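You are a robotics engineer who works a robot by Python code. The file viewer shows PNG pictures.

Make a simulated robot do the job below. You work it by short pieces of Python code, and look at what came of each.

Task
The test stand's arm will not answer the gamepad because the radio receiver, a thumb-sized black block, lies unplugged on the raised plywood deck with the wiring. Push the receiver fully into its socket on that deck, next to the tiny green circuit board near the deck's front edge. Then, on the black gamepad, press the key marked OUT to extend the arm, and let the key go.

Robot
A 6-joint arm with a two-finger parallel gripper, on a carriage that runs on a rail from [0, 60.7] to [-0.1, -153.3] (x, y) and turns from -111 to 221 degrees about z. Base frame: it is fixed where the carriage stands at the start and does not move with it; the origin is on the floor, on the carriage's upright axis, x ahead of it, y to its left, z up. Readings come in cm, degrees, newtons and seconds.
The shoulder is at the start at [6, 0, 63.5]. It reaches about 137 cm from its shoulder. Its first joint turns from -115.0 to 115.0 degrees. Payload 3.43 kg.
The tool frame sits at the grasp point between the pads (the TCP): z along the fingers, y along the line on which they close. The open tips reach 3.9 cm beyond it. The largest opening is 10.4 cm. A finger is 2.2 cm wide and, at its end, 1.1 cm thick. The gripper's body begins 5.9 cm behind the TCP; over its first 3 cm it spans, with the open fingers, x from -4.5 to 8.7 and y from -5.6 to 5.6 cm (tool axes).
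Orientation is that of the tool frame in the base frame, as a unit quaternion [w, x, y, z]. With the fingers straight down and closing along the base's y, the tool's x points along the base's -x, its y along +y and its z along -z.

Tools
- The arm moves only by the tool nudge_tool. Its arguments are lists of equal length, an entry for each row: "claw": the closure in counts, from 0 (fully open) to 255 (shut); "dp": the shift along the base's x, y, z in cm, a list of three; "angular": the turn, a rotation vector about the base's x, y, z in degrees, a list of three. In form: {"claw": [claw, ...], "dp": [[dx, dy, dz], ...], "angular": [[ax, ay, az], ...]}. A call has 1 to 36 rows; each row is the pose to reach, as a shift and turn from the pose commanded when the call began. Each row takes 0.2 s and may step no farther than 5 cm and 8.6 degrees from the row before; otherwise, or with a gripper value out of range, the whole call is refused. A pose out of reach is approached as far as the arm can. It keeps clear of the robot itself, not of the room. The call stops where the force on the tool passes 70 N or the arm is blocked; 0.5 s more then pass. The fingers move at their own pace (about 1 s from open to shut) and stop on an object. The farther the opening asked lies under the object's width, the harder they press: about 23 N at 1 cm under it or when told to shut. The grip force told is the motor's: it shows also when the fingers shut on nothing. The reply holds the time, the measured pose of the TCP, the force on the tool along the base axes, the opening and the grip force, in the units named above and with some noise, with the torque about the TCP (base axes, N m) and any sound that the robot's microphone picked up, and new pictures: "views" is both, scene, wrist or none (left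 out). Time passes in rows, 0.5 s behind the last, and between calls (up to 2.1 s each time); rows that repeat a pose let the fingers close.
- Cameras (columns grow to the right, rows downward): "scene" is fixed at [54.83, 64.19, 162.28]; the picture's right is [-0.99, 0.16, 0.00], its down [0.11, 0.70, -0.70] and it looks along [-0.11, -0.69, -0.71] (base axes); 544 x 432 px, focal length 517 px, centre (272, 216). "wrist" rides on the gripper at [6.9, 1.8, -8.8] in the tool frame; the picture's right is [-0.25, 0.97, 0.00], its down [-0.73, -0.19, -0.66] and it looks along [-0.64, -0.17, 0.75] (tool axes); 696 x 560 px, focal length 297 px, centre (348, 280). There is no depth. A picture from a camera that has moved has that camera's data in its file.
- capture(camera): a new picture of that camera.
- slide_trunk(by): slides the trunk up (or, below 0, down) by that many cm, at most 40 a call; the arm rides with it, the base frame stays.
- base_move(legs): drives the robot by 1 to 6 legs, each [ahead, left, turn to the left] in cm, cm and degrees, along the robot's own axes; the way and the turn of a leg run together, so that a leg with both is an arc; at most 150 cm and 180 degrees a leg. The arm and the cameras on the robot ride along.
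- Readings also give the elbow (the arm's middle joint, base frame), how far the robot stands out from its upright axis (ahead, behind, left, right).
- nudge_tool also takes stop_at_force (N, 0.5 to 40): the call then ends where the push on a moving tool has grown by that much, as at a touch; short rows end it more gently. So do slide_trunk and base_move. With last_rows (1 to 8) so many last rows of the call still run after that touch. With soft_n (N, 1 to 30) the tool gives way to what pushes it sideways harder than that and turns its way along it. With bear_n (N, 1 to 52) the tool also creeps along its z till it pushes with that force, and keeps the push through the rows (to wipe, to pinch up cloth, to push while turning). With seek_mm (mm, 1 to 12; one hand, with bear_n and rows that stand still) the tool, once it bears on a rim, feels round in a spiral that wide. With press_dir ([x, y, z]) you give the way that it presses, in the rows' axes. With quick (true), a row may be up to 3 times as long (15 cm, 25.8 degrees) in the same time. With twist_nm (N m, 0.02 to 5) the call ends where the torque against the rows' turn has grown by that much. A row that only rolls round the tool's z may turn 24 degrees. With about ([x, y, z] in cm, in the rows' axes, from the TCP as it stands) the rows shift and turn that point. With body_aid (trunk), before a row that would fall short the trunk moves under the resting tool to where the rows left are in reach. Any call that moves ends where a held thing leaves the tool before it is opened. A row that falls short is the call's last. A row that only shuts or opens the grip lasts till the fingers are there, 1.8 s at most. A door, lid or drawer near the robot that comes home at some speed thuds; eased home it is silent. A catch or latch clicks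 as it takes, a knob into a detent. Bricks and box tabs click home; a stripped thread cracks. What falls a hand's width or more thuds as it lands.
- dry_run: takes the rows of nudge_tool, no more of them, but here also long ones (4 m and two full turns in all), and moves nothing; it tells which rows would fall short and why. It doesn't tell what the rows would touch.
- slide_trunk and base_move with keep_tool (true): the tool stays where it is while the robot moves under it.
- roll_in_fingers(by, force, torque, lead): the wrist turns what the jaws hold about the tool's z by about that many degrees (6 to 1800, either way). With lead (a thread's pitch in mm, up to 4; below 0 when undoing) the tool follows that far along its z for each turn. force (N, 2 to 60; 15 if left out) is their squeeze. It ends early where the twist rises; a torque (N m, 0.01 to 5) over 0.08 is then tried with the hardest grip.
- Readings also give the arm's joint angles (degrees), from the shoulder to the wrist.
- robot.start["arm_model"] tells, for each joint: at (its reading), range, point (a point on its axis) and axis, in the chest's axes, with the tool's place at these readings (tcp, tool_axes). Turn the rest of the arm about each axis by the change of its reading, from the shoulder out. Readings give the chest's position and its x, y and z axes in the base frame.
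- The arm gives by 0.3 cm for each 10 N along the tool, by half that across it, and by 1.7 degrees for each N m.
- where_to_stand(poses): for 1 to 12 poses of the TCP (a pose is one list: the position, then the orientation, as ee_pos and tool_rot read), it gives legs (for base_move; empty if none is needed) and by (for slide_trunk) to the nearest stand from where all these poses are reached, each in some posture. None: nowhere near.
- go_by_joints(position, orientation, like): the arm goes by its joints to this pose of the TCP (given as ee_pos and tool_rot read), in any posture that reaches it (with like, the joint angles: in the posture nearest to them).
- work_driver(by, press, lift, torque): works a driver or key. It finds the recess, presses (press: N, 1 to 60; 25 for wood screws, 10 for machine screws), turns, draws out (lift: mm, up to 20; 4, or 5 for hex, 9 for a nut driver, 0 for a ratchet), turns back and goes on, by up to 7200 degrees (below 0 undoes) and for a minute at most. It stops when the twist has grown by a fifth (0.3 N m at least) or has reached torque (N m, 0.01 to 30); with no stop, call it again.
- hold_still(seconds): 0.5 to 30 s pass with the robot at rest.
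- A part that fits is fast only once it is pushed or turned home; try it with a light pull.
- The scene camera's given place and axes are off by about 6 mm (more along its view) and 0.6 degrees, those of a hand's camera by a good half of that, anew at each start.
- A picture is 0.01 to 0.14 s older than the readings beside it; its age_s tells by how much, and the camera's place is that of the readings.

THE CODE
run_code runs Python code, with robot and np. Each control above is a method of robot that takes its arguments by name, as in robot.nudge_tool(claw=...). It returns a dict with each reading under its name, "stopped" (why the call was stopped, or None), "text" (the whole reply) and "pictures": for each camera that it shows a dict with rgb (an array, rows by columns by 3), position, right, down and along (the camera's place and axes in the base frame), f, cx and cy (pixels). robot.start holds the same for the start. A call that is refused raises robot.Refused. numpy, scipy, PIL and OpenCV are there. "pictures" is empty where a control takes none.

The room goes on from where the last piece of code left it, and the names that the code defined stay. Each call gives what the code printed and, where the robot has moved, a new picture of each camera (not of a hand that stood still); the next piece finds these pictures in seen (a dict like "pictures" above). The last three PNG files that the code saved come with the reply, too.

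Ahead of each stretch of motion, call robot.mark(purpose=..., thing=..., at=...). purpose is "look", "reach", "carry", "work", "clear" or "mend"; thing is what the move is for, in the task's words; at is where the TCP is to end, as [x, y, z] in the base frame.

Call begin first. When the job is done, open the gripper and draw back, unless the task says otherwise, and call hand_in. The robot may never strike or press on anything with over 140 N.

Request:
begin()

```text
The code runs in /workdir/runs/start0.
time_s: 0.0
ee_pos: [74.77, 6.95, 119.56]
tool_rot: [0.0, 0.0, 1.0, -0.001]
force: [0.1, -0.5, 0.5]
moment: [0.02, -0.02, 0.03]
grip_width: 10.4
grasp_force: 0.0
joint angles: [-5.8, 17.0, 0.0, 62.7, 0.0, 100.3, 5.8]
elbow: [30.48, 2.6, 128.16]
trunk travel left (down, up): [-25.0, 74.0]
robot x, y, heading: [-0.09, 0.04, -0.0]
stands out: [79.5, 31.7, 83.7, 176.3]
chest position: [-0.04, 0.01, 63.56]
chest axes: [[1.0, 0.0, 0.0], [0.0, 1.0, 0.0], [0.0, 0.0, 1.0]]
at 0 s; pictures: scene, wrist
```

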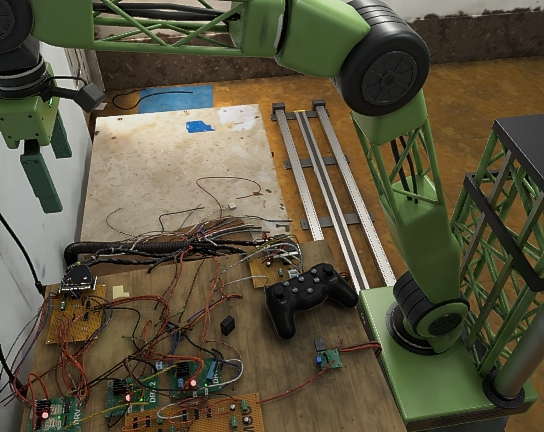

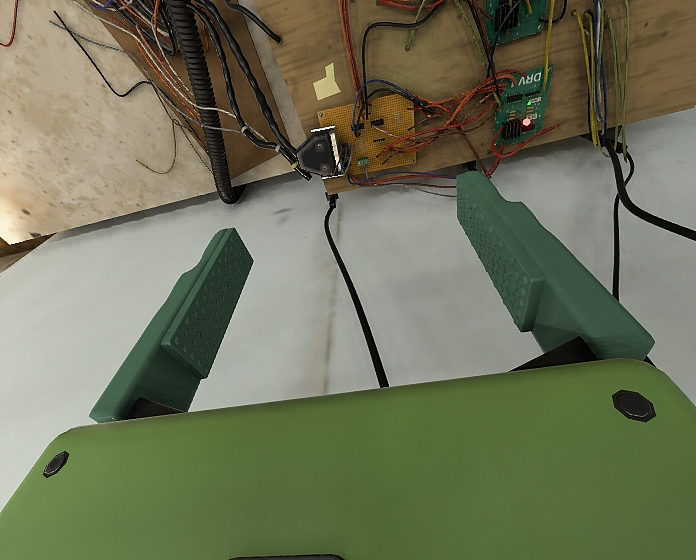

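```python
from PIL import Image
import cv2
print(robot.start.keys())
print(robot.start['arm_model'])
P=robot.start['pictures']
for k,v in P.items():
    print(k,{a:b for a,b in v.items() if a!='rgb'})
s=P['scene']['rgb']
def crop(im,x0,y0,x1,y1,sc,name):
    c=im[y0:y1,x0:x1]
    c=cv2.resize(c,None,fx=sc,fy=sc,interpolation=cv2.INTER_CUBIC)
    Image.fromarray(c).save(name)
crop(s,190,230,400,410,5,'a.png')
crop(s,0,0,544,432,2,'b.png')
```

```text
dict_keys(['stopped', 'text', 'time_s', 'ee_pos', 'tool_rot', 'force', 'moment', 'grip_width', 'grasp_force', 'joint angles', 'elbow', 'trunk travel left (down, up)', 'robot x, y, heading', 'stands out', 'chest position', 'chest axes', 'pictures', 'arm_model'])
{'at': [-5.81, 16.99, 0.0, 62.72, -0.02, 100.28, 5.82], 'range': [[-112.0, 112.0], [-18.0, 155.0], [0.0, 0.0], [2.0, 147.0], [-164.0, 164.0], [-115.0, 115.0], [-172.0, 172.0]], 'point': [[6.0, 0.0, -10.0], [6.0, 0.0, 0.0], [12.02, 0.61, 19.8], [30.47, 2.49, 64.63], [44.06, 3.87, 71.83], [74.68, 6.98, 77.41], [74.68, 6.98, 70.41]], 'axis': [[0.0, 0.0, -1.0], [-0.1012, 0.9949, 0.0], [0.0, 0.0, 0.0], [-0.1012, 0.9949, 0.0], [0.9789, 0.0996, 0.1786], [-0.1011, 0.9949, -0.0004], [0.0002, -0.0004, -1.0]], 'slides': [False, False, False, False, False, False, False], 'tcp': [74.68, 6.98, 55.97], 'tool_axes': [[-1.0, 0.0002, -0.0002], [0.0002, 1.0, -0.0004], [0.0002, -0.0004, -1.0]]}
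scene {'position': array([ 54.83,  64.19, 162.28]), 'right': array([-0.9871,  0.1602,  0.    ]), 'down': array([ 0.1141,  0.7029, -0.7021]), 'along': array([-0.1125, -0.693 , -0.7121]), 'f': 516.7, 'cx': 272.0, 'cy': 216.0, 'age_s': 0.094}
wrist {'position': array([ 67.87,   8.85, 128.28]), 'right': array([2.521e-01, 9.677e-01, 2.000e-04]), 'down': array([ 0.7301, -0.1904,  0.6563]), 'along': array([ 0.6352, -0.1654, -0.7545]), 'f': 297.0, 'cx': 348.0, 'cy': 280.0, 'age_s': 0.093}
at 0 s; pictures: a.png, b.png
```

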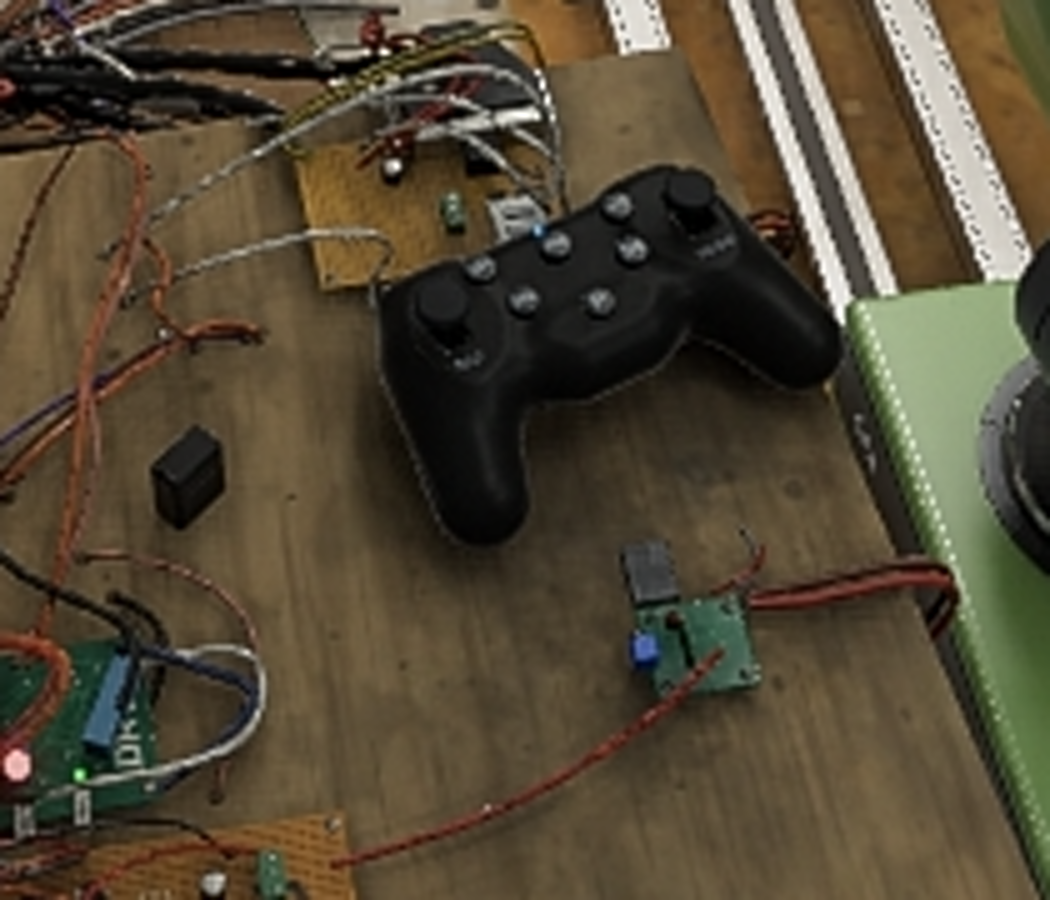

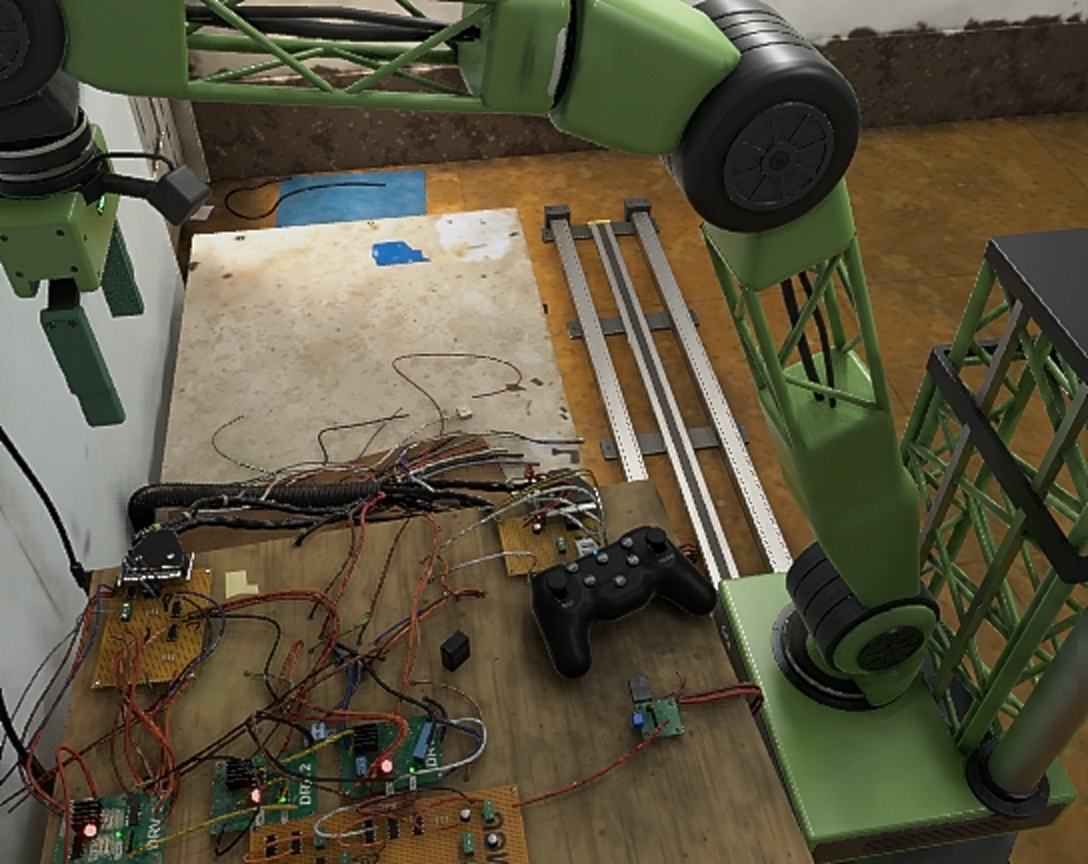

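```python
def ray(c,u,v):
    d=c['along']+c['right']*(u-c['cx'])/c['f']+c['down']*(v-c['cy'])/c['f']
    return np.array(c['position'],float),d/np.linalg.norm(d)
def tri(obs):
    A=np.zeros((3,3));b=np.zeros(3);R=[]
    for c,u,v in obs:
        o,d=ray(c,u,v);M=np.eye(3)-np.outer(d,d);A+=M;b+=M@o;R.append((o,M))
    p=np.linalg.solve(A,b)
    return p.round(2),[round(float(np.linalg.norm(M@(p-o))),2) for o,M in R]
def onz(c,u,v,z):
    o,d=ray(c,u,v);return (o+d*(z-o[2])/d[2]).round(2)
def proj(c,p):
    q=np.array(p)-c['position'];z=q@c['along']
    return np.array([c['cx']+c['f']*(q@c['right'])/z,c['cy']+c['f']*(q@c['down'])/z]).round(1)
S0=P['scene'];W0=P['wrist']
crop(S0['rgb'],20,250,220,432,5,'a.png')
crop(W0['rgb'],280,0,600,220,3.5,'b.png')
print(tri([(S0,45,415),(W0,526,121.5)]))
print(tri([(S0,120,292),(W0,326,84)]))
```

```text
(array([82.11, 27.33, 88.75]), [0.04, 0.04])
(array([72.77,  4.95, 86.44]), [0.16, 0.16])
at 0 s; pictures: a.png, b.png
```

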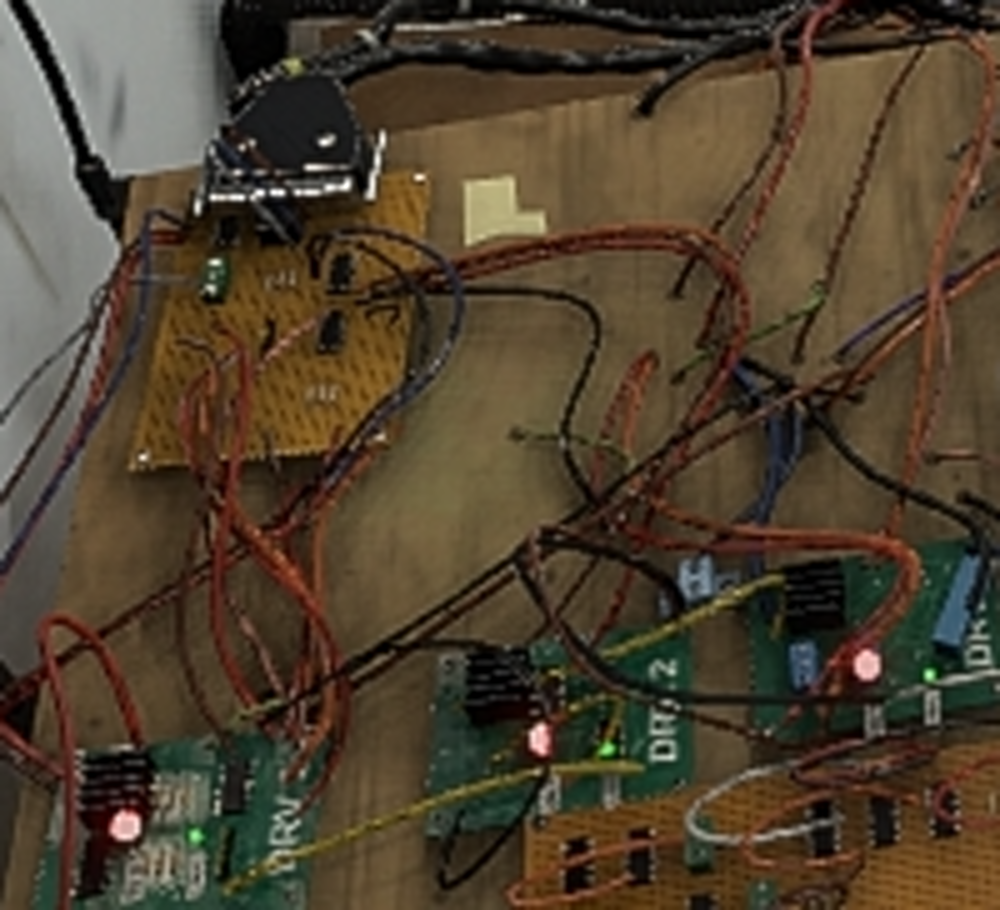

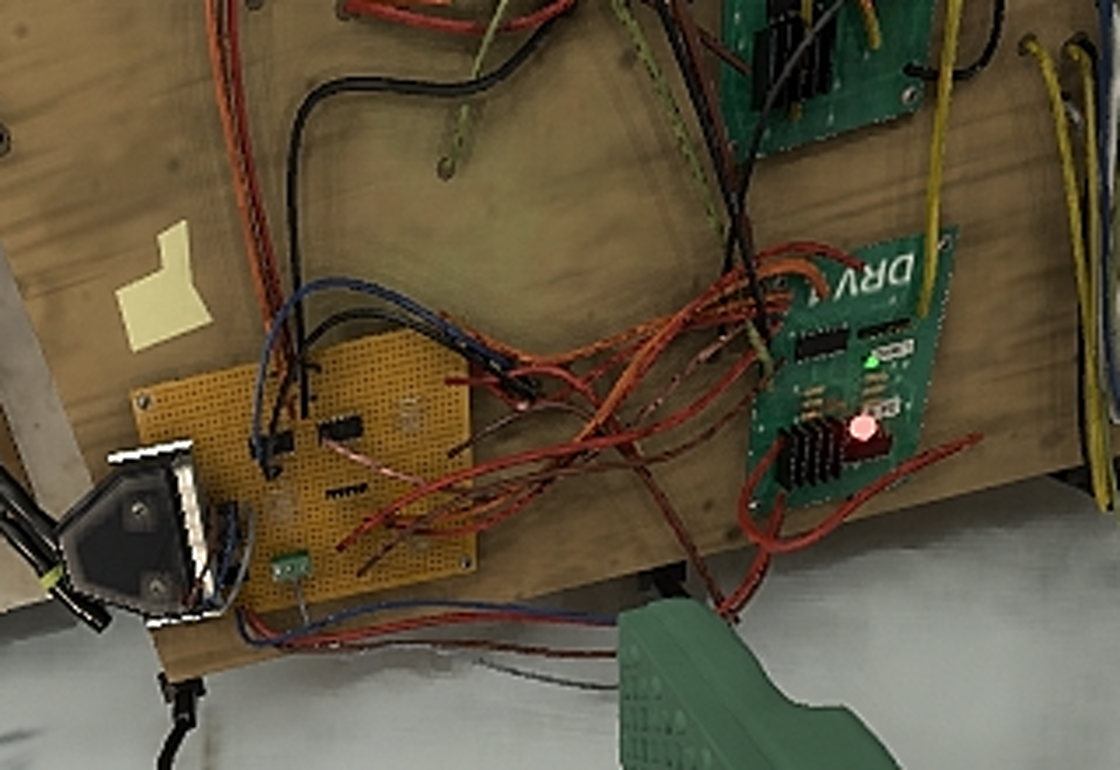

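```python
def sa(x,y): return (20+x/5-0.4,250+y/5-0.4)
def wb(x,y): return (280+x/3.5-0.36,y/3.5-0.36)
pairs=[((464,181),(117,291)),((515,177),(135,351)),((545,213),(185,220)),((418,179),(143,400)),((143,458),(466,565)),((130,178),(170,683)),((196,835),(871,361)),((515,434),(446,168))]
pairs[0]=((464,181),(135,351));pairs[1]=((515,177),(117,291))
for a,b in pairs: print(tri([(S0,*sa(*a)),(W0,*wb(*b))]))
def sc(x,y): return (190+x/5-0.4,230+y/5-0.4)
z0=86.5
for n,p,z in [('rec bottom front',(178,530),z0),('rec bot right',(225,487),z0),('rec bot left',(158,512),z0),('sock',(650,575),z0+1),('board',(705,645),z0+.5),('pad',(560,270),z0+4),('deck corner',(685,50),z0),('deck edge',(1040,895),z0)]:
    print(n,onz(S0,*sc(*p),z))
crop(S0['rgb'],210,305,250,345,20,'a.png')
crop(S0['rgb'],300,325,360,380,16,'b.png')
crop(S0['rgb'],260,255,365,345,10,'c.png')
```

```text
(array([74.08,  3.58, 86.77]), [0.19, 0.19])
(array([72.3 ,  3.54, 86.59]), [0.2, 0.2])
(array([70.9 ,  6.39, 87.93]), [0.18, 0.18])
(array([75.61,  3.41, 86.99]), [0.25, 0.25])
(array([83.98, 13.78, 87.16]), [0.03, 0.03])
(array([86.36,  0.99, 86.06]), [0.16, 0.16])
(array([80.27, 27.62, 88.2 ]), [0.06, 0.06])
(array([71.8 , 14.63, 86.9 ]), [0.2, 0.2])
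rec bottom front [55.12 16.99 86.5 ]
rec bot right [53.38 15.57 86.5 ]
rec bot left [55.72 16.19 86.5 ]
sock [40.07 21.75 87.5 ]
board [38.79 24.23 87.  ]
pad [41.07 11.35 90.5 ]
deck corner [33.28 -1.39 86.5 ]
deck edge [30.71 33.68 86.5 ]
at 0 s; pictures: a.png, b.png, c.png
```

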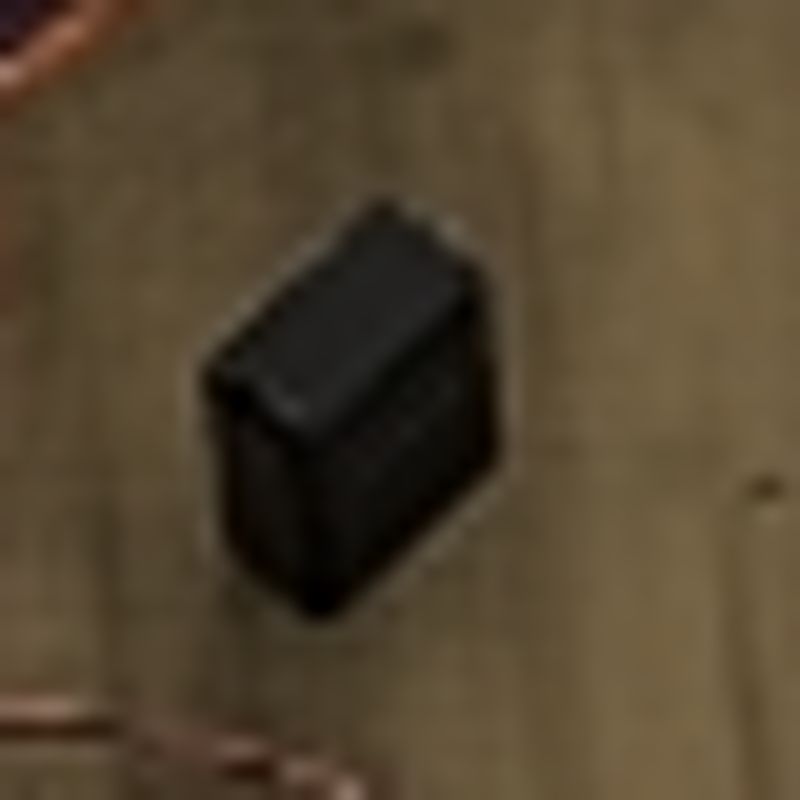

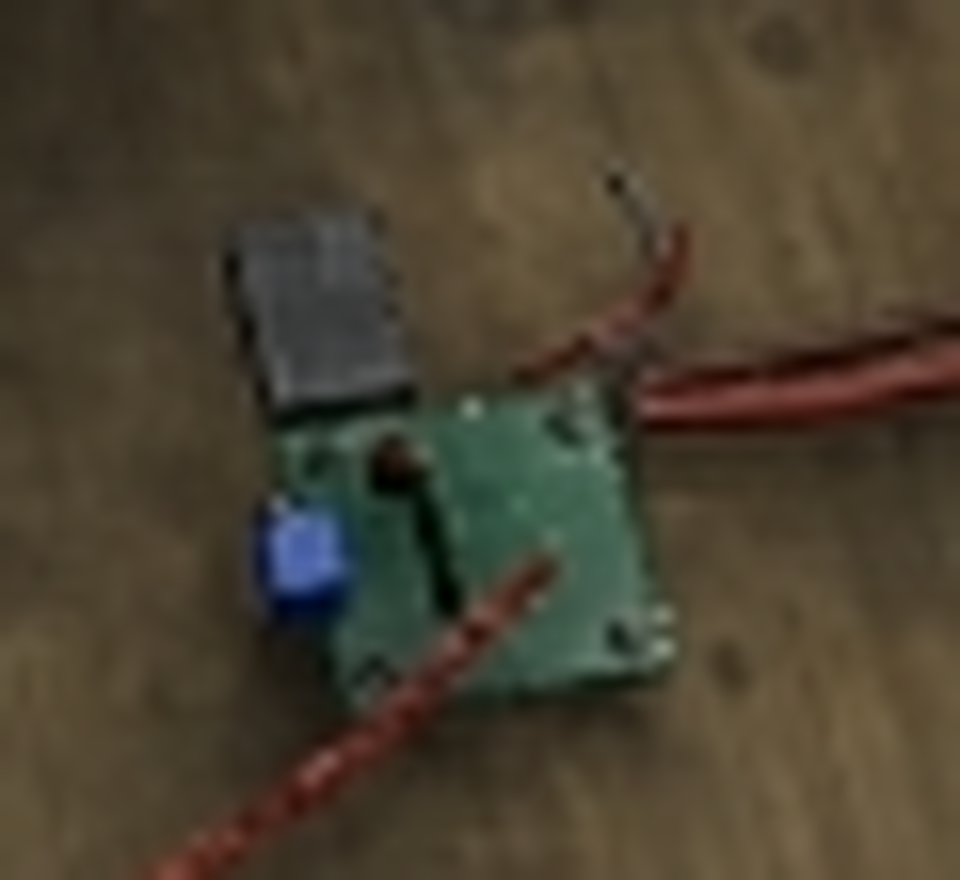

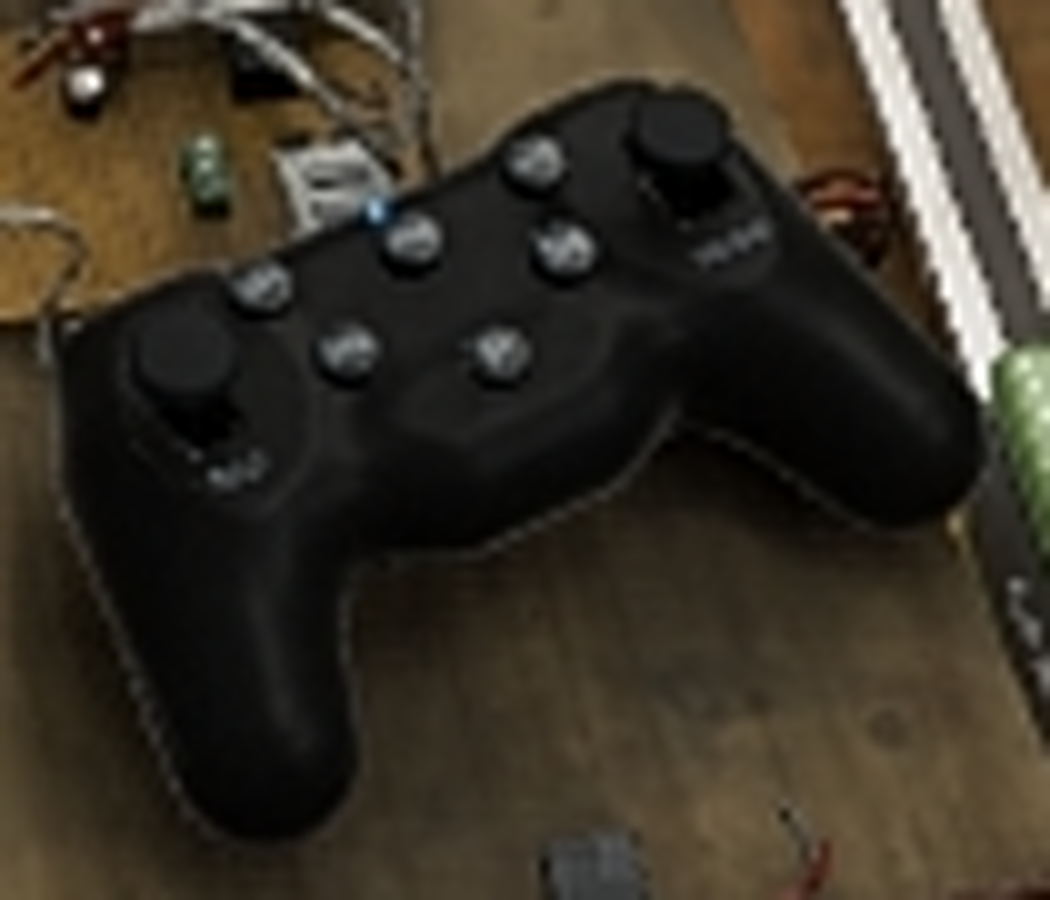

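```python
from scipy.spatial.transform import Rotation as Rot, Slerp
def q2R(q): return Rot.from_quat([q[1],q[2],q[3],q[0]])
RD=q2R([0,0,1,0])
def yawR(y): return Rot.from_euler('z',y,degrees=True)*RD
cmd={'p':np.array(robot.start['ee_pos'],float),'R':q2R(robot.start['tool_rot']),'c':0}
def claw_for(w): return int(round(np.clip(255*(1-w/10.4),0,255)))
def plan(p,R=None,c=None,n=None,via=None,step=4.0,astep=7.5,crange=(0,1)):
    p=np.array(p,float);R=cmd['R'] if R is None else R;c=cmd['c'] if c is None else c
    rv=(R*cmd['R'].inv()).as_rotvec(degrees=True)
    ctrl=[cmd['p']]+[np.array(v,float) for v in (via or [])]+[p]
    def bez(t):
        q=list(ctrl)
        while len(q)>1: q=[(1-t)*a+t*b for a,b in zip(q[:-1],q[1:])]
        return q[0]
    def prof(n):
        w=np.ones(n)
        if n>=4: w[0]=w[-1]=0.4; w[1]=w[-2]=0.8
        return np.cumsum(w)/w.sum()
    k=n or 1
    while True:
        ts=prof(k);pts=np.array([bez(t) for t in ts])
        ds=np.linalg.norm(np.diff(np.vstack([cmd['p'],pts]),axis=0),axis=1).max()
        da=np.diff(np.r_[0,ts]).max()*np.linalg.norm(rv)
        if ds<=step and da<=astep: break
        k+=1
    cs=[int(round(cmd['c']+(c-cmd['c'])*np.clip((t-crange[0])/(crange[1]-crange[0]),0,1))) for t in ts]
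    return dict(claw=cs,dp=(pts-cmd['p']).round(3).tolist(),angular=[(rv*t).round(3).tolist() for t in ts]),(p,R,c)
def show(r):
    print({k:r.get(k) for k in ['stopped','time_s','ee_pos','tool_rot','force','moment','grip_width','grasp_force','joint angles']})
def go(p,R=None,c=None,n=None,via=None,step=4.0,astep=7.5,crange=(0,1),**kw):
    rows,(p,R,c)=plan(p,R,c,n,via,step,astep,crange)
    r=robot.nudge_tool(**rows,**kw)
    cmd.update(p=p,R=R,c=c)
    if r['stopped']: cmd.update(p=np.array(r['ee_pos'],float))
    print(r['text']);return r
def ra(x,y): return (210+x/20-.475,305+y/20-.475)
for h in (2.0,2.3,2.6):
    print(h,[onz(S0,*ra(*p),z0+h) for p in [(205,372),(388,198),(485,275),(312,440)]])
print([onz(S0,*ra(*p),z0) for p in [(228,545),(320,620),(500,460)]])
def rb(x,y): return (300+x/16-.47,325+y/16-.47)
print([onz(S0,*rb(*p),z0+.8) for p in [(232,235),(368,210),(412,385),(280,405)]])
rows,_=plan([54.6,16.0,103],yawR(-141),claw_for(4.5),astep=8.3)
print(len(rows['dp']))
print(robot.dry_run(**rows)['text'])
```

```text
2.0 [array([55.77, 15.72, 88.5 ]), array([54.09, 14.26, 88.5 ]), array([53.37, 15.15, 88.5 ]), array([54.95, 16.52, 88.5 ])]
2.3 [array([55.77, 15.92, 88.8 ]), array([54.09, 14.46, 88.8 ]), array([53.37, 15.35, 88.8 ]), array([54.95, 16.71, 88.8 ])]
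2.6 [array([55.76, 16.11, 89.1 ]), array([54.1 , 14.66, 89.1 ]), array([53.38, 15.55, 89.1 ]), array([54.95, 16.9 , 89.1 ])]
[array([55.76, 16.13, 86.5 ]), array([55.06, 16.98, 86.5 ]), array([53.4 , 15.68, 86.5 ])]
[array([40.71, 20.51, 87.3 ]), array([39.26, 20.45, 87.3 ]), array([39.28, 22.5 , 87.3 ]), array([40.66, 22.51, 87.3 ])]
19
would fall short: row 11, 12, 13, 14, 15, 16, 17, 18, 19 (row 11: the arm would meet the robot's body; short by 1.1 cm and 5.0 degrees; the last pose is in reach with the trunk moved by 30.0 cm; with body_aid the robot looks for a place from which the rows are in reach)
at 0 s; pictures: scene, wrist
```

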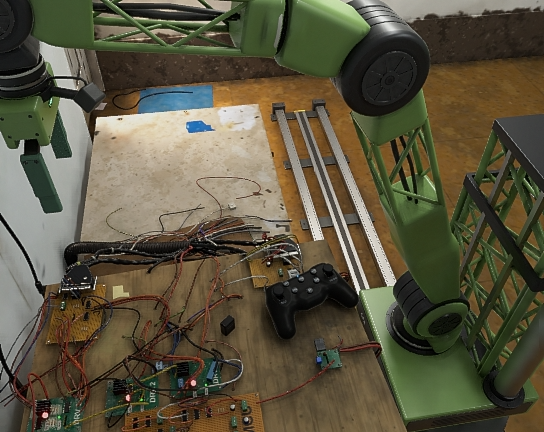

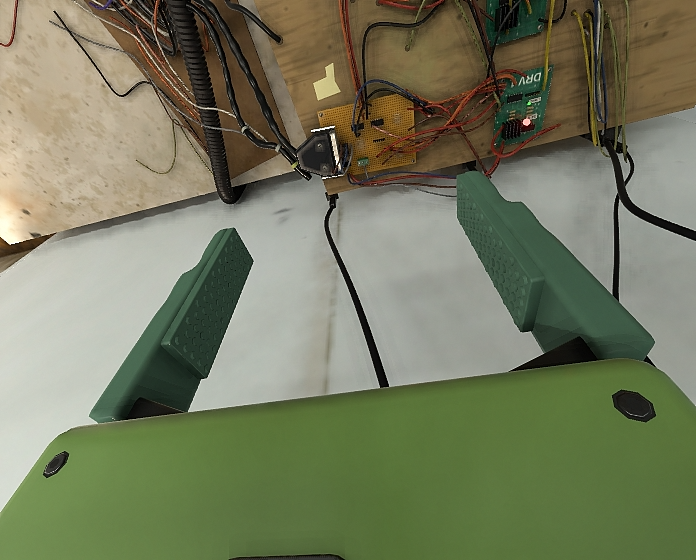

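```python
def R2q(R):
    x,y,z,w=R.as_quat();return [w,x,y,z]
def pose(p,y): return list(map(float,p))+list(map(float,R2q(yawR(y))))
for ya,yb in((-141,-90),(39,90)):
    ps=[pose([54.6,16,103],ya),pose([54.6,16,91],ya),pose([40,21.5,99],yb),pose([40,21.5,91],yb),pose([41,11,100],yb),pose([38,9,94],yb),pose([44,12,94],yb),pose([42,14,106],yb)]
    print(robot.where_to_stand(poses=ps)['text'])
    for p in ps: print('  ',p[:3],robot.where_to_stand(poses=[p])['text'])
```

```text
legs: [[0.0, -7.54, 0.0], [0.0, 0.0, 30.0]]
by: 10.0
   [54.6, 16.0, 103.0] legs: [[0.0, 7.46, 0.0]]
by: 0.0
   [54.6, 16.0, 91.0] legs: [[0.0, 7.46, 0.0]]
by: 0.0
   [40.0, 21.5, 99.0] legs: [[0.0, 7.46, 0.0], [0.0, 0.0, 15.0]]
by: 10.0
   [40.0, 21.5, 91.0] legs: [[0.01, 14.96, 0.0]]
by: 10.0
   [41.0, 11.0, 100.0] legs: [[0.0, 7.46, 0.0]]
by: 20.0
   [38.0, 9.0, 94.0] legs: [[0.0, 0.0, 15.0]]
by: 10.0
   [44.0, 12.0, 94.0] legs: [[0.0, 7.46, 0.0]]
by: 10.0
   [42.0, 14.0, 106.0] legs: []
by: 30.0
legs: [[0.0, -7.54, 0.0], [0.0, 0.0, 30.0]]
by: 10.0
   [54.6, 16.0, 103.0] legs: [[0.0, 7.46, 0.0]]
by: 0.0
   [54.6, 16.0, 91.0] legs: [[0.0, 7.46, 0.0]]
by: 0.0
   [40.0, 21.5, 99.0] legs: [[0.0, 7.46, 0.0], [0.0, 0.0, 15.0]]
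by: 10.0
   [40.0, 21.5, 91.0] legs: [[0.01, 14.96, 0.0]]
by: 10.0
   [41.0, 11.0, 100.0] legs: [[0.0, 7.46, 0.0]]
by: 20.0
   [38.0, 9.0, 94.0] legs: [[0.0, 0.0, 15.0]]
by: 10.0
   [44.0, 12.0, 94.0] legs: [[0.0, 7.46, 0.0]]
by: 10.0
   [42.0, 14.0, 106.0] legs: []
by: 30.0
at 0 s; pictures: scene, wrist
```

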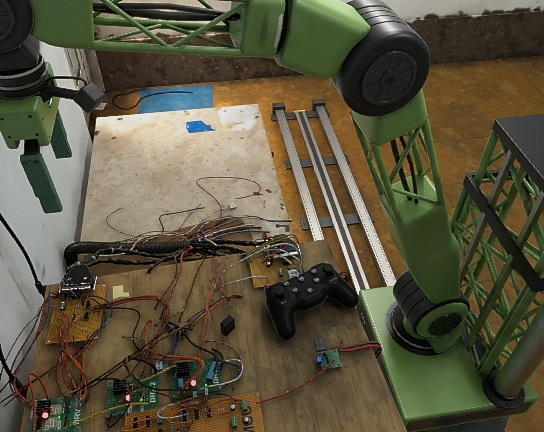

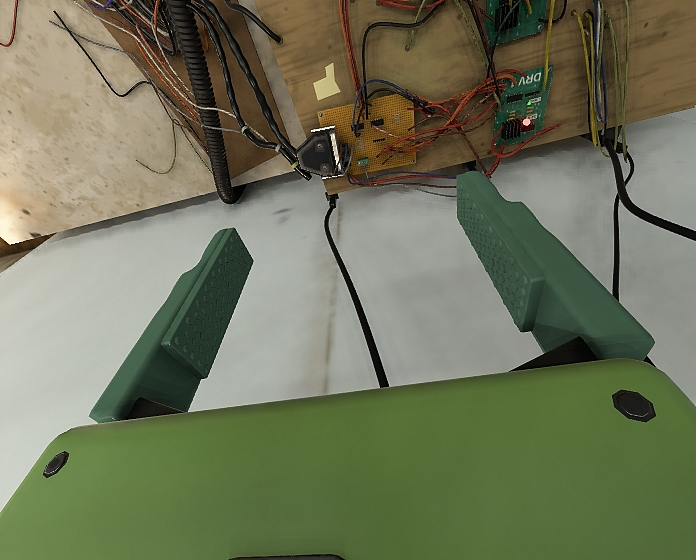

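```python
ya,yb=-141,-90
base=[([54.6,16,103],ya),([54.6,16,91],ya),([40,21.5,99],yb),([40,21.5,91],yb),([41,11,100],yb),([38,9,94],yb),([44,12,94],yb),([42,14,106],yb)]
for dy in (-30,-20,-15,-10,10,20,30,40,50):
    ps=[pose(np.array(p)-[0,dy,0],y) for p,y in base]
    print(dy,robot.where_to_stand(poses=ps)['text'].replace('\n',' '))
```

```text
-30 legs: [[0.0, 0.0, -30.0]] by: 50.0
-20 legs: [[0.0, 7.46, 0.0], [0.0, 0.0, 30.0]] by: 10.0
-15 legs: [[0.0, 7.46, 0.0], [0.0, 0.0, 30.0]] by: 10.0
-10 legs: [[0.0, 0.0, 30.0]] by: 10.0
10 legs: [[-0.01, -15.0, 0.0], [0.0, 0.0, 30.0]] by: 10.0
20 legs: None by: None
30 legs: [[0.0, 7.46, 0.0], [0.0, 0.0, -30.0]] by: 10.0
40 legs: [[0.0, 0.0, -30.0]] by: 10.0
50 legs: [[0.0, 0.0, -30.0]] by: 30.0
at 0 s; pictures: scene, wrist
```

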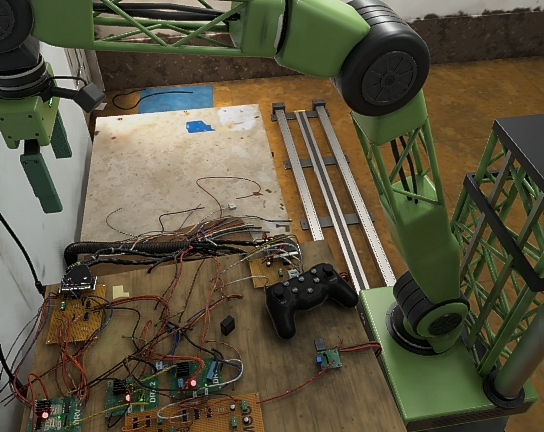

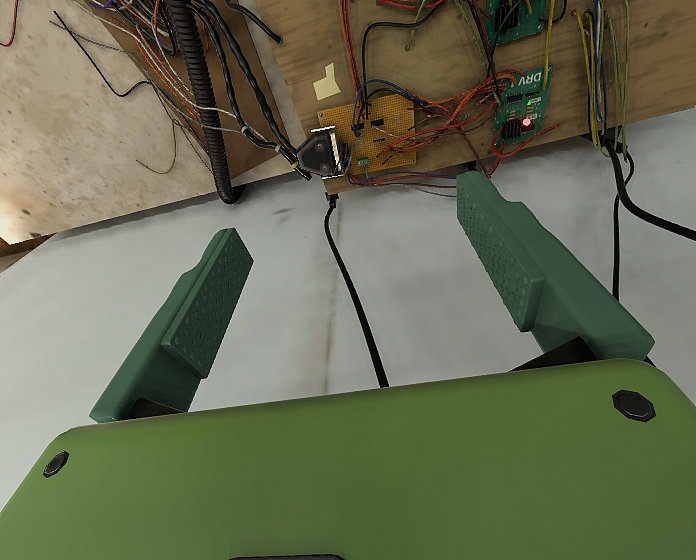

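```python
for z in (46,50,54):
    print(z,[onz(S0,*p,z) for p in [(360,290),(405,421),(537,398),(424,328)]])
for z in (70,75,78):
    print(z,[onz(S0,*p,z) for p in [(258,104),(291,233),(96,117)]])
crop(S0['rgb'],340,100,544,432,3,'a.png')
```

```text
46 [array([ 17.02, -16.66,  46.  ]), array([17.12, 20.42, 46.  ]), array([-15.29,  20.16,  46.  ]), array([ 3.95, -2.21, 46.  ])]
50 [array([ 18.32, -13.88,  50.  ]), array([18.41, 21.93, 50.  ]), array([-12.88,  21.68,  50.  ]), array([ 5.7 ,  0.08, 50.  ])]
54 [array([ 19.62, -11.1 ,  54.  ]), array([19.71, 23.43, 54.  ]), array([-10.47,  23.19,  54.  ]), array([ 7.45,  2.36, 54.  ])]
70 [array([ 36.62, -75.85,  70.  ]), array([ 36.62, -19.15,  70.  ]), array([ 87.08, -76.77,  70.  ])]
75 [array([ 37.61, -68.26,  75.  ]), array([ 37.61, -14.64,  75.  ]), array([ 85.34, -69.13,  75.  ])]
78 [array([ 38.2 , -63.71,  78.  ]), array([ 38.2 , -11.93,  78.  ]), array([ 84.29, -64.55,  78.  ])]
at 0 s; pictures: a.png
```

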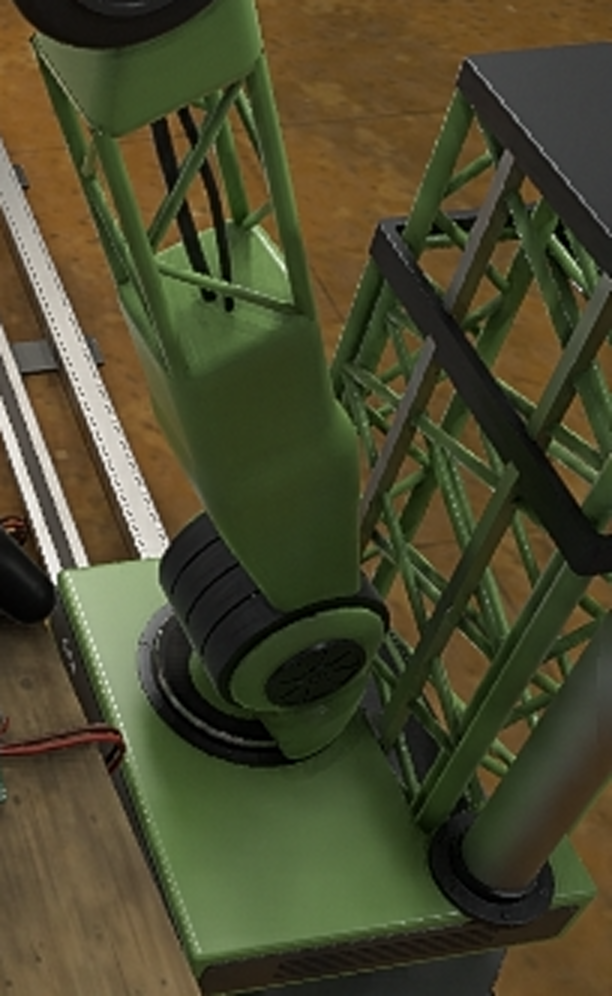

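```python
robot.mark(purpose="reach",thing="radio receiver",at=[54.6,16.0,103])
r=robot.base_move(legs=[[0,-8.5,0],[0,0,30]],keep_tool=True);print(r['text'])
if not r['stopped']:
    r=robot.slide_trunk(by=10,keep_tool=True);print(r['text'])
cmd.update(p=np.array(r['ee_pos'],float),R=q2R(r['tool_rot']))
rows,_=plan([54.6,16.0,103],yawR(-141),claw_for(4.5),astep=8.3)
print(robot.dry_run(**rows)['text'])
```

```text
time_s: 2.1
ee_pos: [74.7, 7.08, 119.49]
tool_rot: [0.0, 0.0, 1.0, -0.001]
force: [0.1, 0.1, -0.2]
moment: [0.03, -0.01, 0.03]
grip_width: 10.4
grasp_force: 0.1
joint angles: [-11.0, 17.9, 0.0, 61.2, 0.0, 100.8, 11.0]
elbow: [31.12, -1.38, 127.78]
trunk travel left (down, up): [-25.0, 74.0]
robot x, y, heading: [-0.21, -6.42, -0.3]
stands out: [79.9, 31.7, 90.0, 170.0]
chest position: [-0.1, -6.39, 63.5]
chest axes: [[1.0, 0.0, 0.0], [0.0, 1.0, 0.0], [0.0, 0.0, 1.0]]
cut short: leg 1
time_s: 4.3
ee_pos: [74.72, 7.07, 119.45]
tool_rot: [0.0, 0.0, 1.0, -0.001]
force: [0.2, -0.9, -0.2]
moment: [-0.02, 0.02, 0.0]
grip_width: 10.4
grasp_force: 0.0
joint angles: [-11.0, 16.3, 0.0, 76.4, 0.0, 87.3, 11.0]
elbow: [29.53, -1.68, 138.16]
trunk travel left (down, up): [-35.0, 64.0]
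robot x, y, heading: [-0.21, -6.44, -0.3]
stands out: [79.4, 31.7, 90.0, 170.0]
chest position: [0.02, -6.31, 73.42]
chest axes: [[1.0, 0.0001, -0.0001], [-0.0001, 1.0, 0.0], [0.0001, 0.0, 1.0]]
would fall short: row 3, 4, 5, 6, 7, 8, 9, 10, 11, 12, 13, 14, 15, 16, 17, 18, 19 (row 3: the arm would meet the robot's body; short by 1.6 cm and 9.0 degrees; no clear posture reaches the last pose from here; with body_aid the robot looks for a place from which the rows are in reach)
at 4 s; pictures: scene, wrist
```

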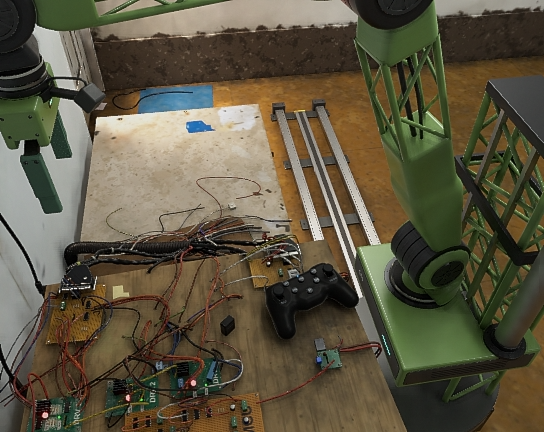

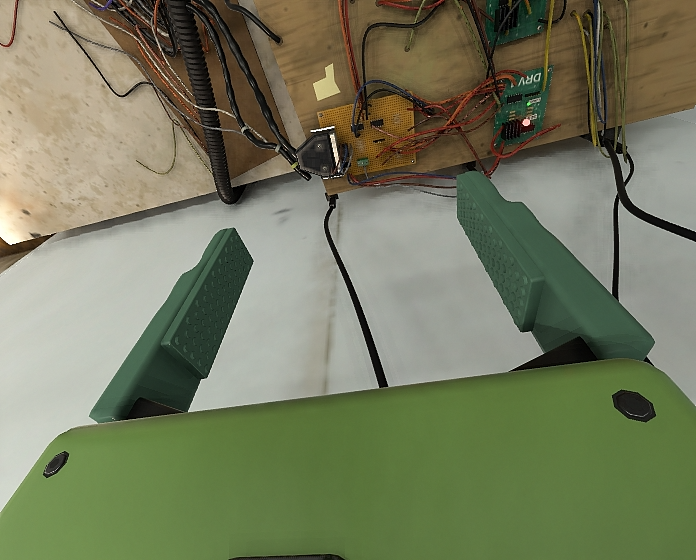

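```python
ps=[pose(p,y) for p,y in base]
print(robot.where_to_stand(poses=ps)['text'])
print(robot.where_to_stand(poses=ps+[pose([74.7,7.1,119.5],0)])['text'])
# which arm headings are free from here (computing only)
for a in (-14,-10,0,10,15,20,25,30,40):
    p=np.array([6+69*np.cos(np.radians(-a)),-6.4+69*np.sin(np.radians(-a)),119.5])
    print(a,robot.dry_run(claw=[0],dp=[(p-cmd['p']).tolist()],angular=[[0,0,0]])['text'][:150])
```

```text
legs: [[0.0, 0.0, 30.0]]
by: 0.0
legs: None
by: None
-14 would fall short: row 1 (row 1: the arm would meet the robot's body; short by 2.9 cm and 0.0 degrees; the last pose is in reach with the trunk moved b
-10 every row is in reach
0 every row is in reach
10 every row is in reach
15 would fall short: row 1 (row 1: the arm would meet the robot's body; short by 4.1 cm and 0.0 degrees; the last pose is in reach with the trunk moved b
20 would fall short: row 1 (row 1: the arm would meet the robot's body; short by 10.0 cm and 0.0 degrees; the last pose is in reach with the trunk moved 
25 would fall short: row 1 (row 1: the arm would meet the robot's body; short by 15.9 cm and 0.0 degrees; no clear posture reaches the last pose from her
30 would fall short: row 1 (row 1: the arm would meet the robot's body; short by 21.7 cm and 0.0 degrees; no clear posture reaches the last pose from her
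40 would fall short: row 1 (row 1: the arm would meet the robot's body; short by 32.8 cm and 0.0 degrees; no clear posture reaches the last pose from her
at 4 s; pictures: scene, wrist
```

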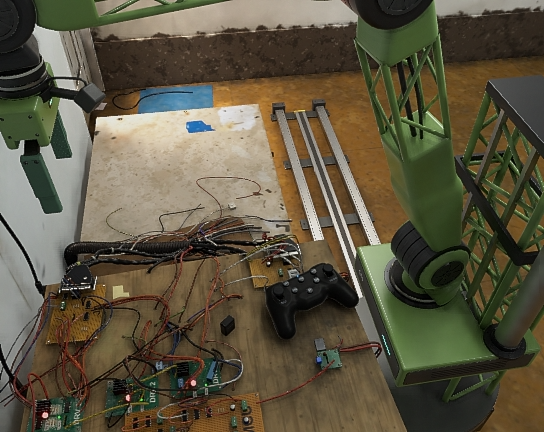

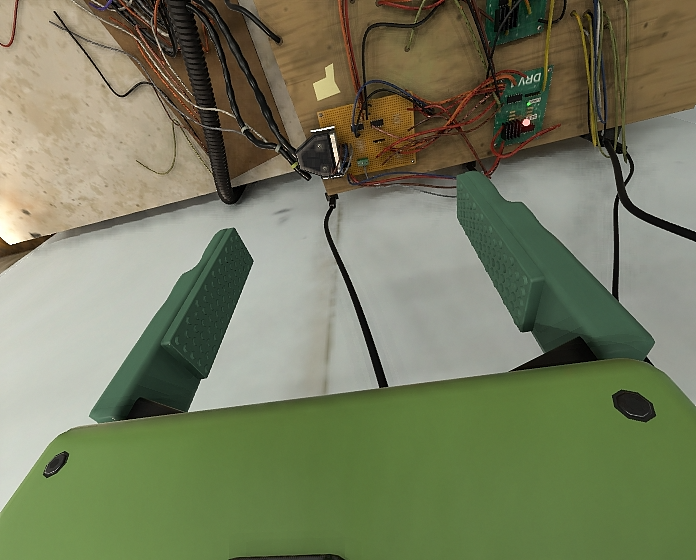

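```python
robot.mark(purpose="reach",thing="radio receiver",at=[54.6,16.0,103])
r=robot.base_move(legs=[[0,0,19]],keep_tool=True);print(r['text'])
h=r['robot x, y, heading'][2]
if not r['stopped'] and h>14:
    r=robot.base_move(legs=[[0,0,28.5-h]]);print(r['text'])
cmd.update(p=np.array(r['ee_pos'],float),R=q2R(r['tool_rot']))
rows,_=plan([54.6,16.0,103],yawR(-141),claw_for(4.5),astep=8.3)
print(robot.dry_run(**rows)['text'])
```

```text
time_s: 7.5
ee_pos: [74.59, 7.15, 119.48]
tool_rot: [0.0, -0.001, 1.0, -0.001]
force: [-0.1, 0.1, 0.1]
moment: [-0.04, 0.02, -0.01]
grip_width: 10.4
grasp_force: 0.2
joint angles: [9.6, 16.2, 0.0, 76.5, 0.0, 87.2, 9.4]
elbow: [29.01, -0.44, 138.47]
trunk travel left (down, up): [-35.0, 64.0]
robot x, y, heading: [-0.12, -6.7, 19.3]
stands out: [79.7, 68.5, 89.5, 165.0]
chest position: [0.01, -6.32, 73.42]
chest axes: [[0.9448, 0.3277, 0.0], [-0.3277, 0.9448, 0.0], [0.0, 0.0, 1.0]]
time_s: 8.7
ee_pos: [71.41, 18.95, 119.57]
tool_rot: [-0.001, -0.081, 0.997, 0.0]
force: [-0.6, -0.4, 0.7]
moment: [-0.04, 0.02, -0.01]
grip_width: 10.4
grasp_force: 0.1
joint angles: [9.6, 16.2, 0.0, 76.5, 0.0, 87.2, 9.4]
elbow: [27.77, 4.05, 138.61]
trunk travel left (down, up): [-35.0, 64.0]
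robot x, y, heading: [-0.21, -6.09, 28.4]
stands out: [79.7, 92.6, 85.6, 156.0]
chest position: [0.01, -6.32, 73.42]
chest axes: [[0.8802, 0.4746, 0.0], [-0.4746, 0.8802, 0.0], [0.0, 0.0, 1.0]]
every row is in reach
at 9 s; pictures: scene, wrist
```

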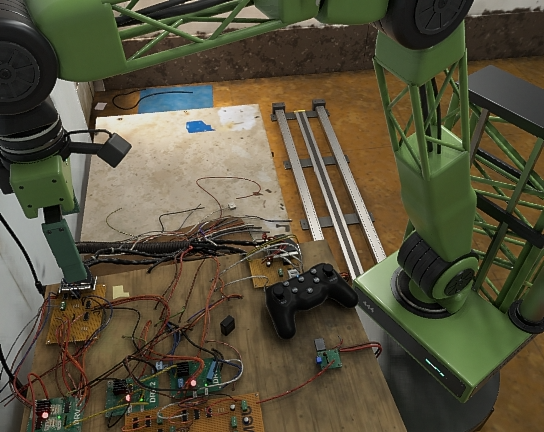

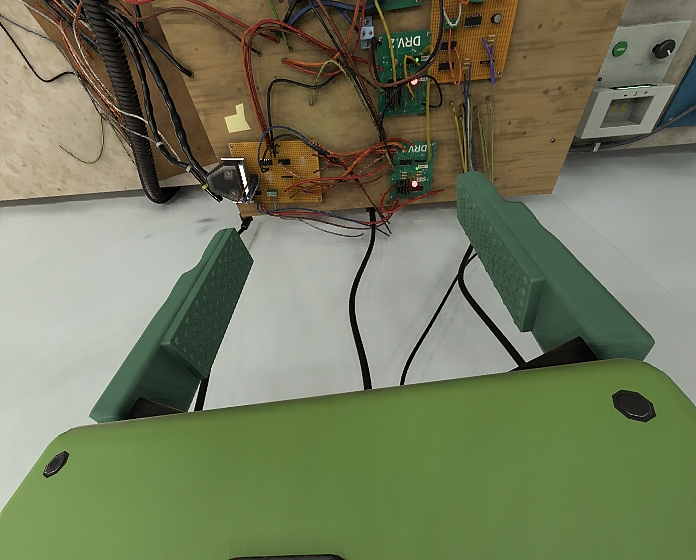

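```python
W1=seen['wrist'];S1=seen['scene']
robot.mark(purpose="reach",thing="radio receiver",at=[54.6,16.0,101])
r=go([54.6,16.0,101],yawR(-141),claw_for(4.5),astep=8.3,views='both')
W2=r['pictures']['wrist'];S2=r['pictures']['scene']
crop(W2['rgb'],140,0,560,400,2.6,'a.png')
```

```text
time_s: 13.2
ee_pos: [54.67, 16.08, 100.84]
tool_rot: [0.003, 0.943, 0.334, -0.001]
force: [-0.5, 0.4, 0.5]
moment: [0.03, -0.01, 0.01]
grip_width: 4.52
grasp_force: 0.1
joint angles: [6.7, 5.5, 0.0, 115.1, -0.4, 59.5, 162.9]
elbow: [15.76, 0.67, 141.98]
joints allow a turn about the tool's z of: [10.0, -330.0]
trunk travel left (down, up): [-35.0, 64.0]
robot x, y, heading: [-0.21, -6.08, 28.4]
stands out: [68.5, 92.6, 85.6, 156.0]
chest position: [0.01, -6.31, 73.42]
chest axes: [[0.8801, 0.4747, 0.0], [-0.4747, 0.8801, 0.0], [0.0, 0.0, 1.0]]
at 13 s; pictures: scene, wrist, a.png
```

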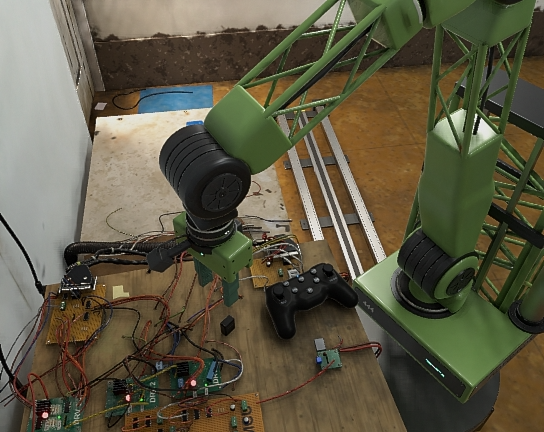

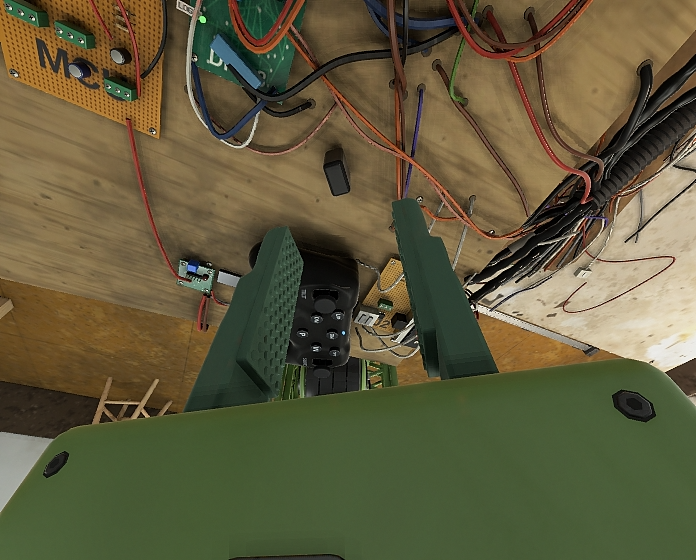

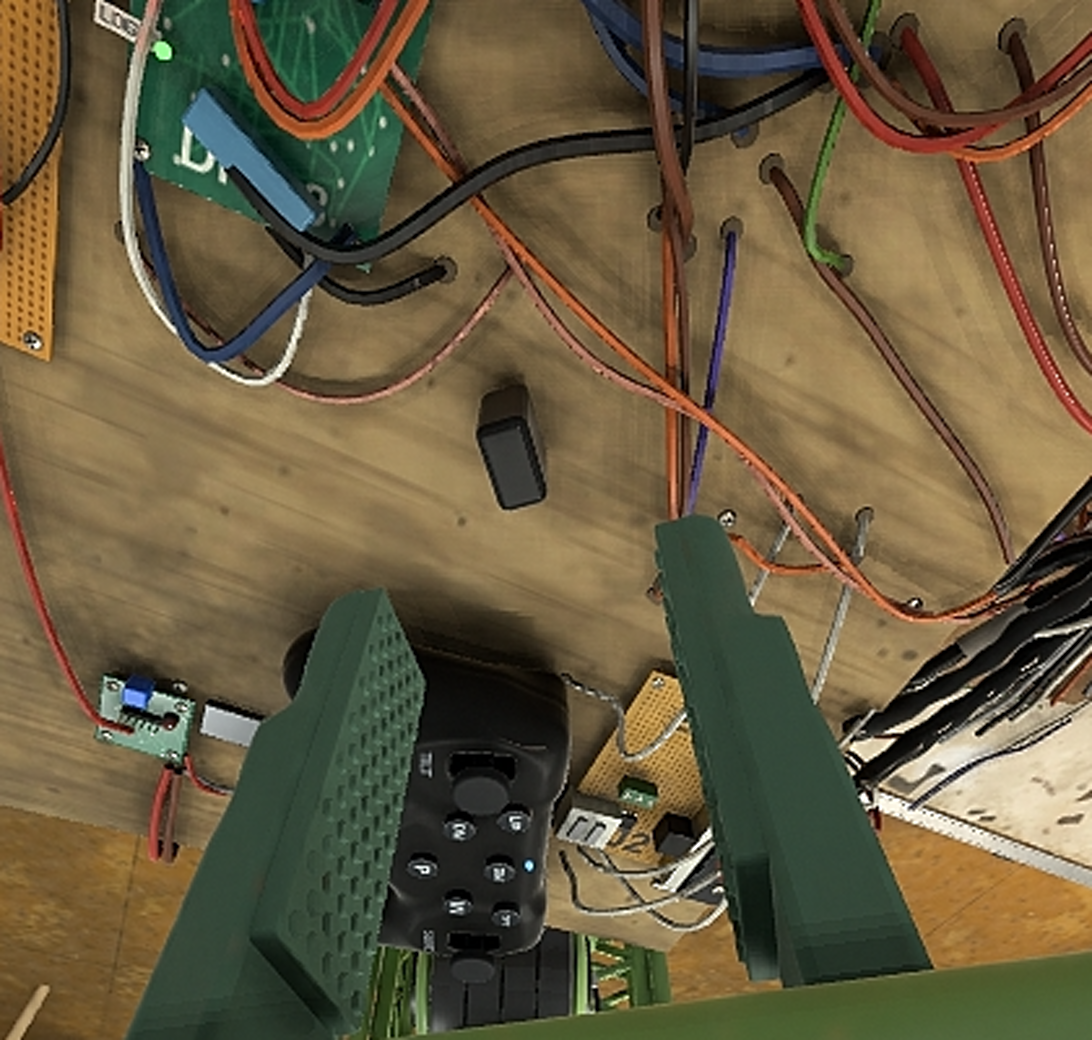

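```python
def stack(cam,n=6):
    ims=[];c=None
    for i in range(n):
        c=robot.capture(camera=cam)['pictures'][cam];ims.append(c['rgb'].astype(float))
    c=dict(c);c['rgb']=np.mean(ims,0).round().astype(np.uint8);return c
def gam(im,g): return (255*(im/255.)**g).astype(np.uint8)
W2=stack('wrist');S2=stack('scene')
crop(gam(W2['rgb'],.7),165,245,265,325,10,'a.png')
crop(gam(W2['rgb'],.7),285,280,405,380,9,'b.png')
crop(gam(W2['rgb'],.6),305,135,370,205,14,'c.png')
```

```text
at 13 s; pictures: a.png, b.png, c.png
```

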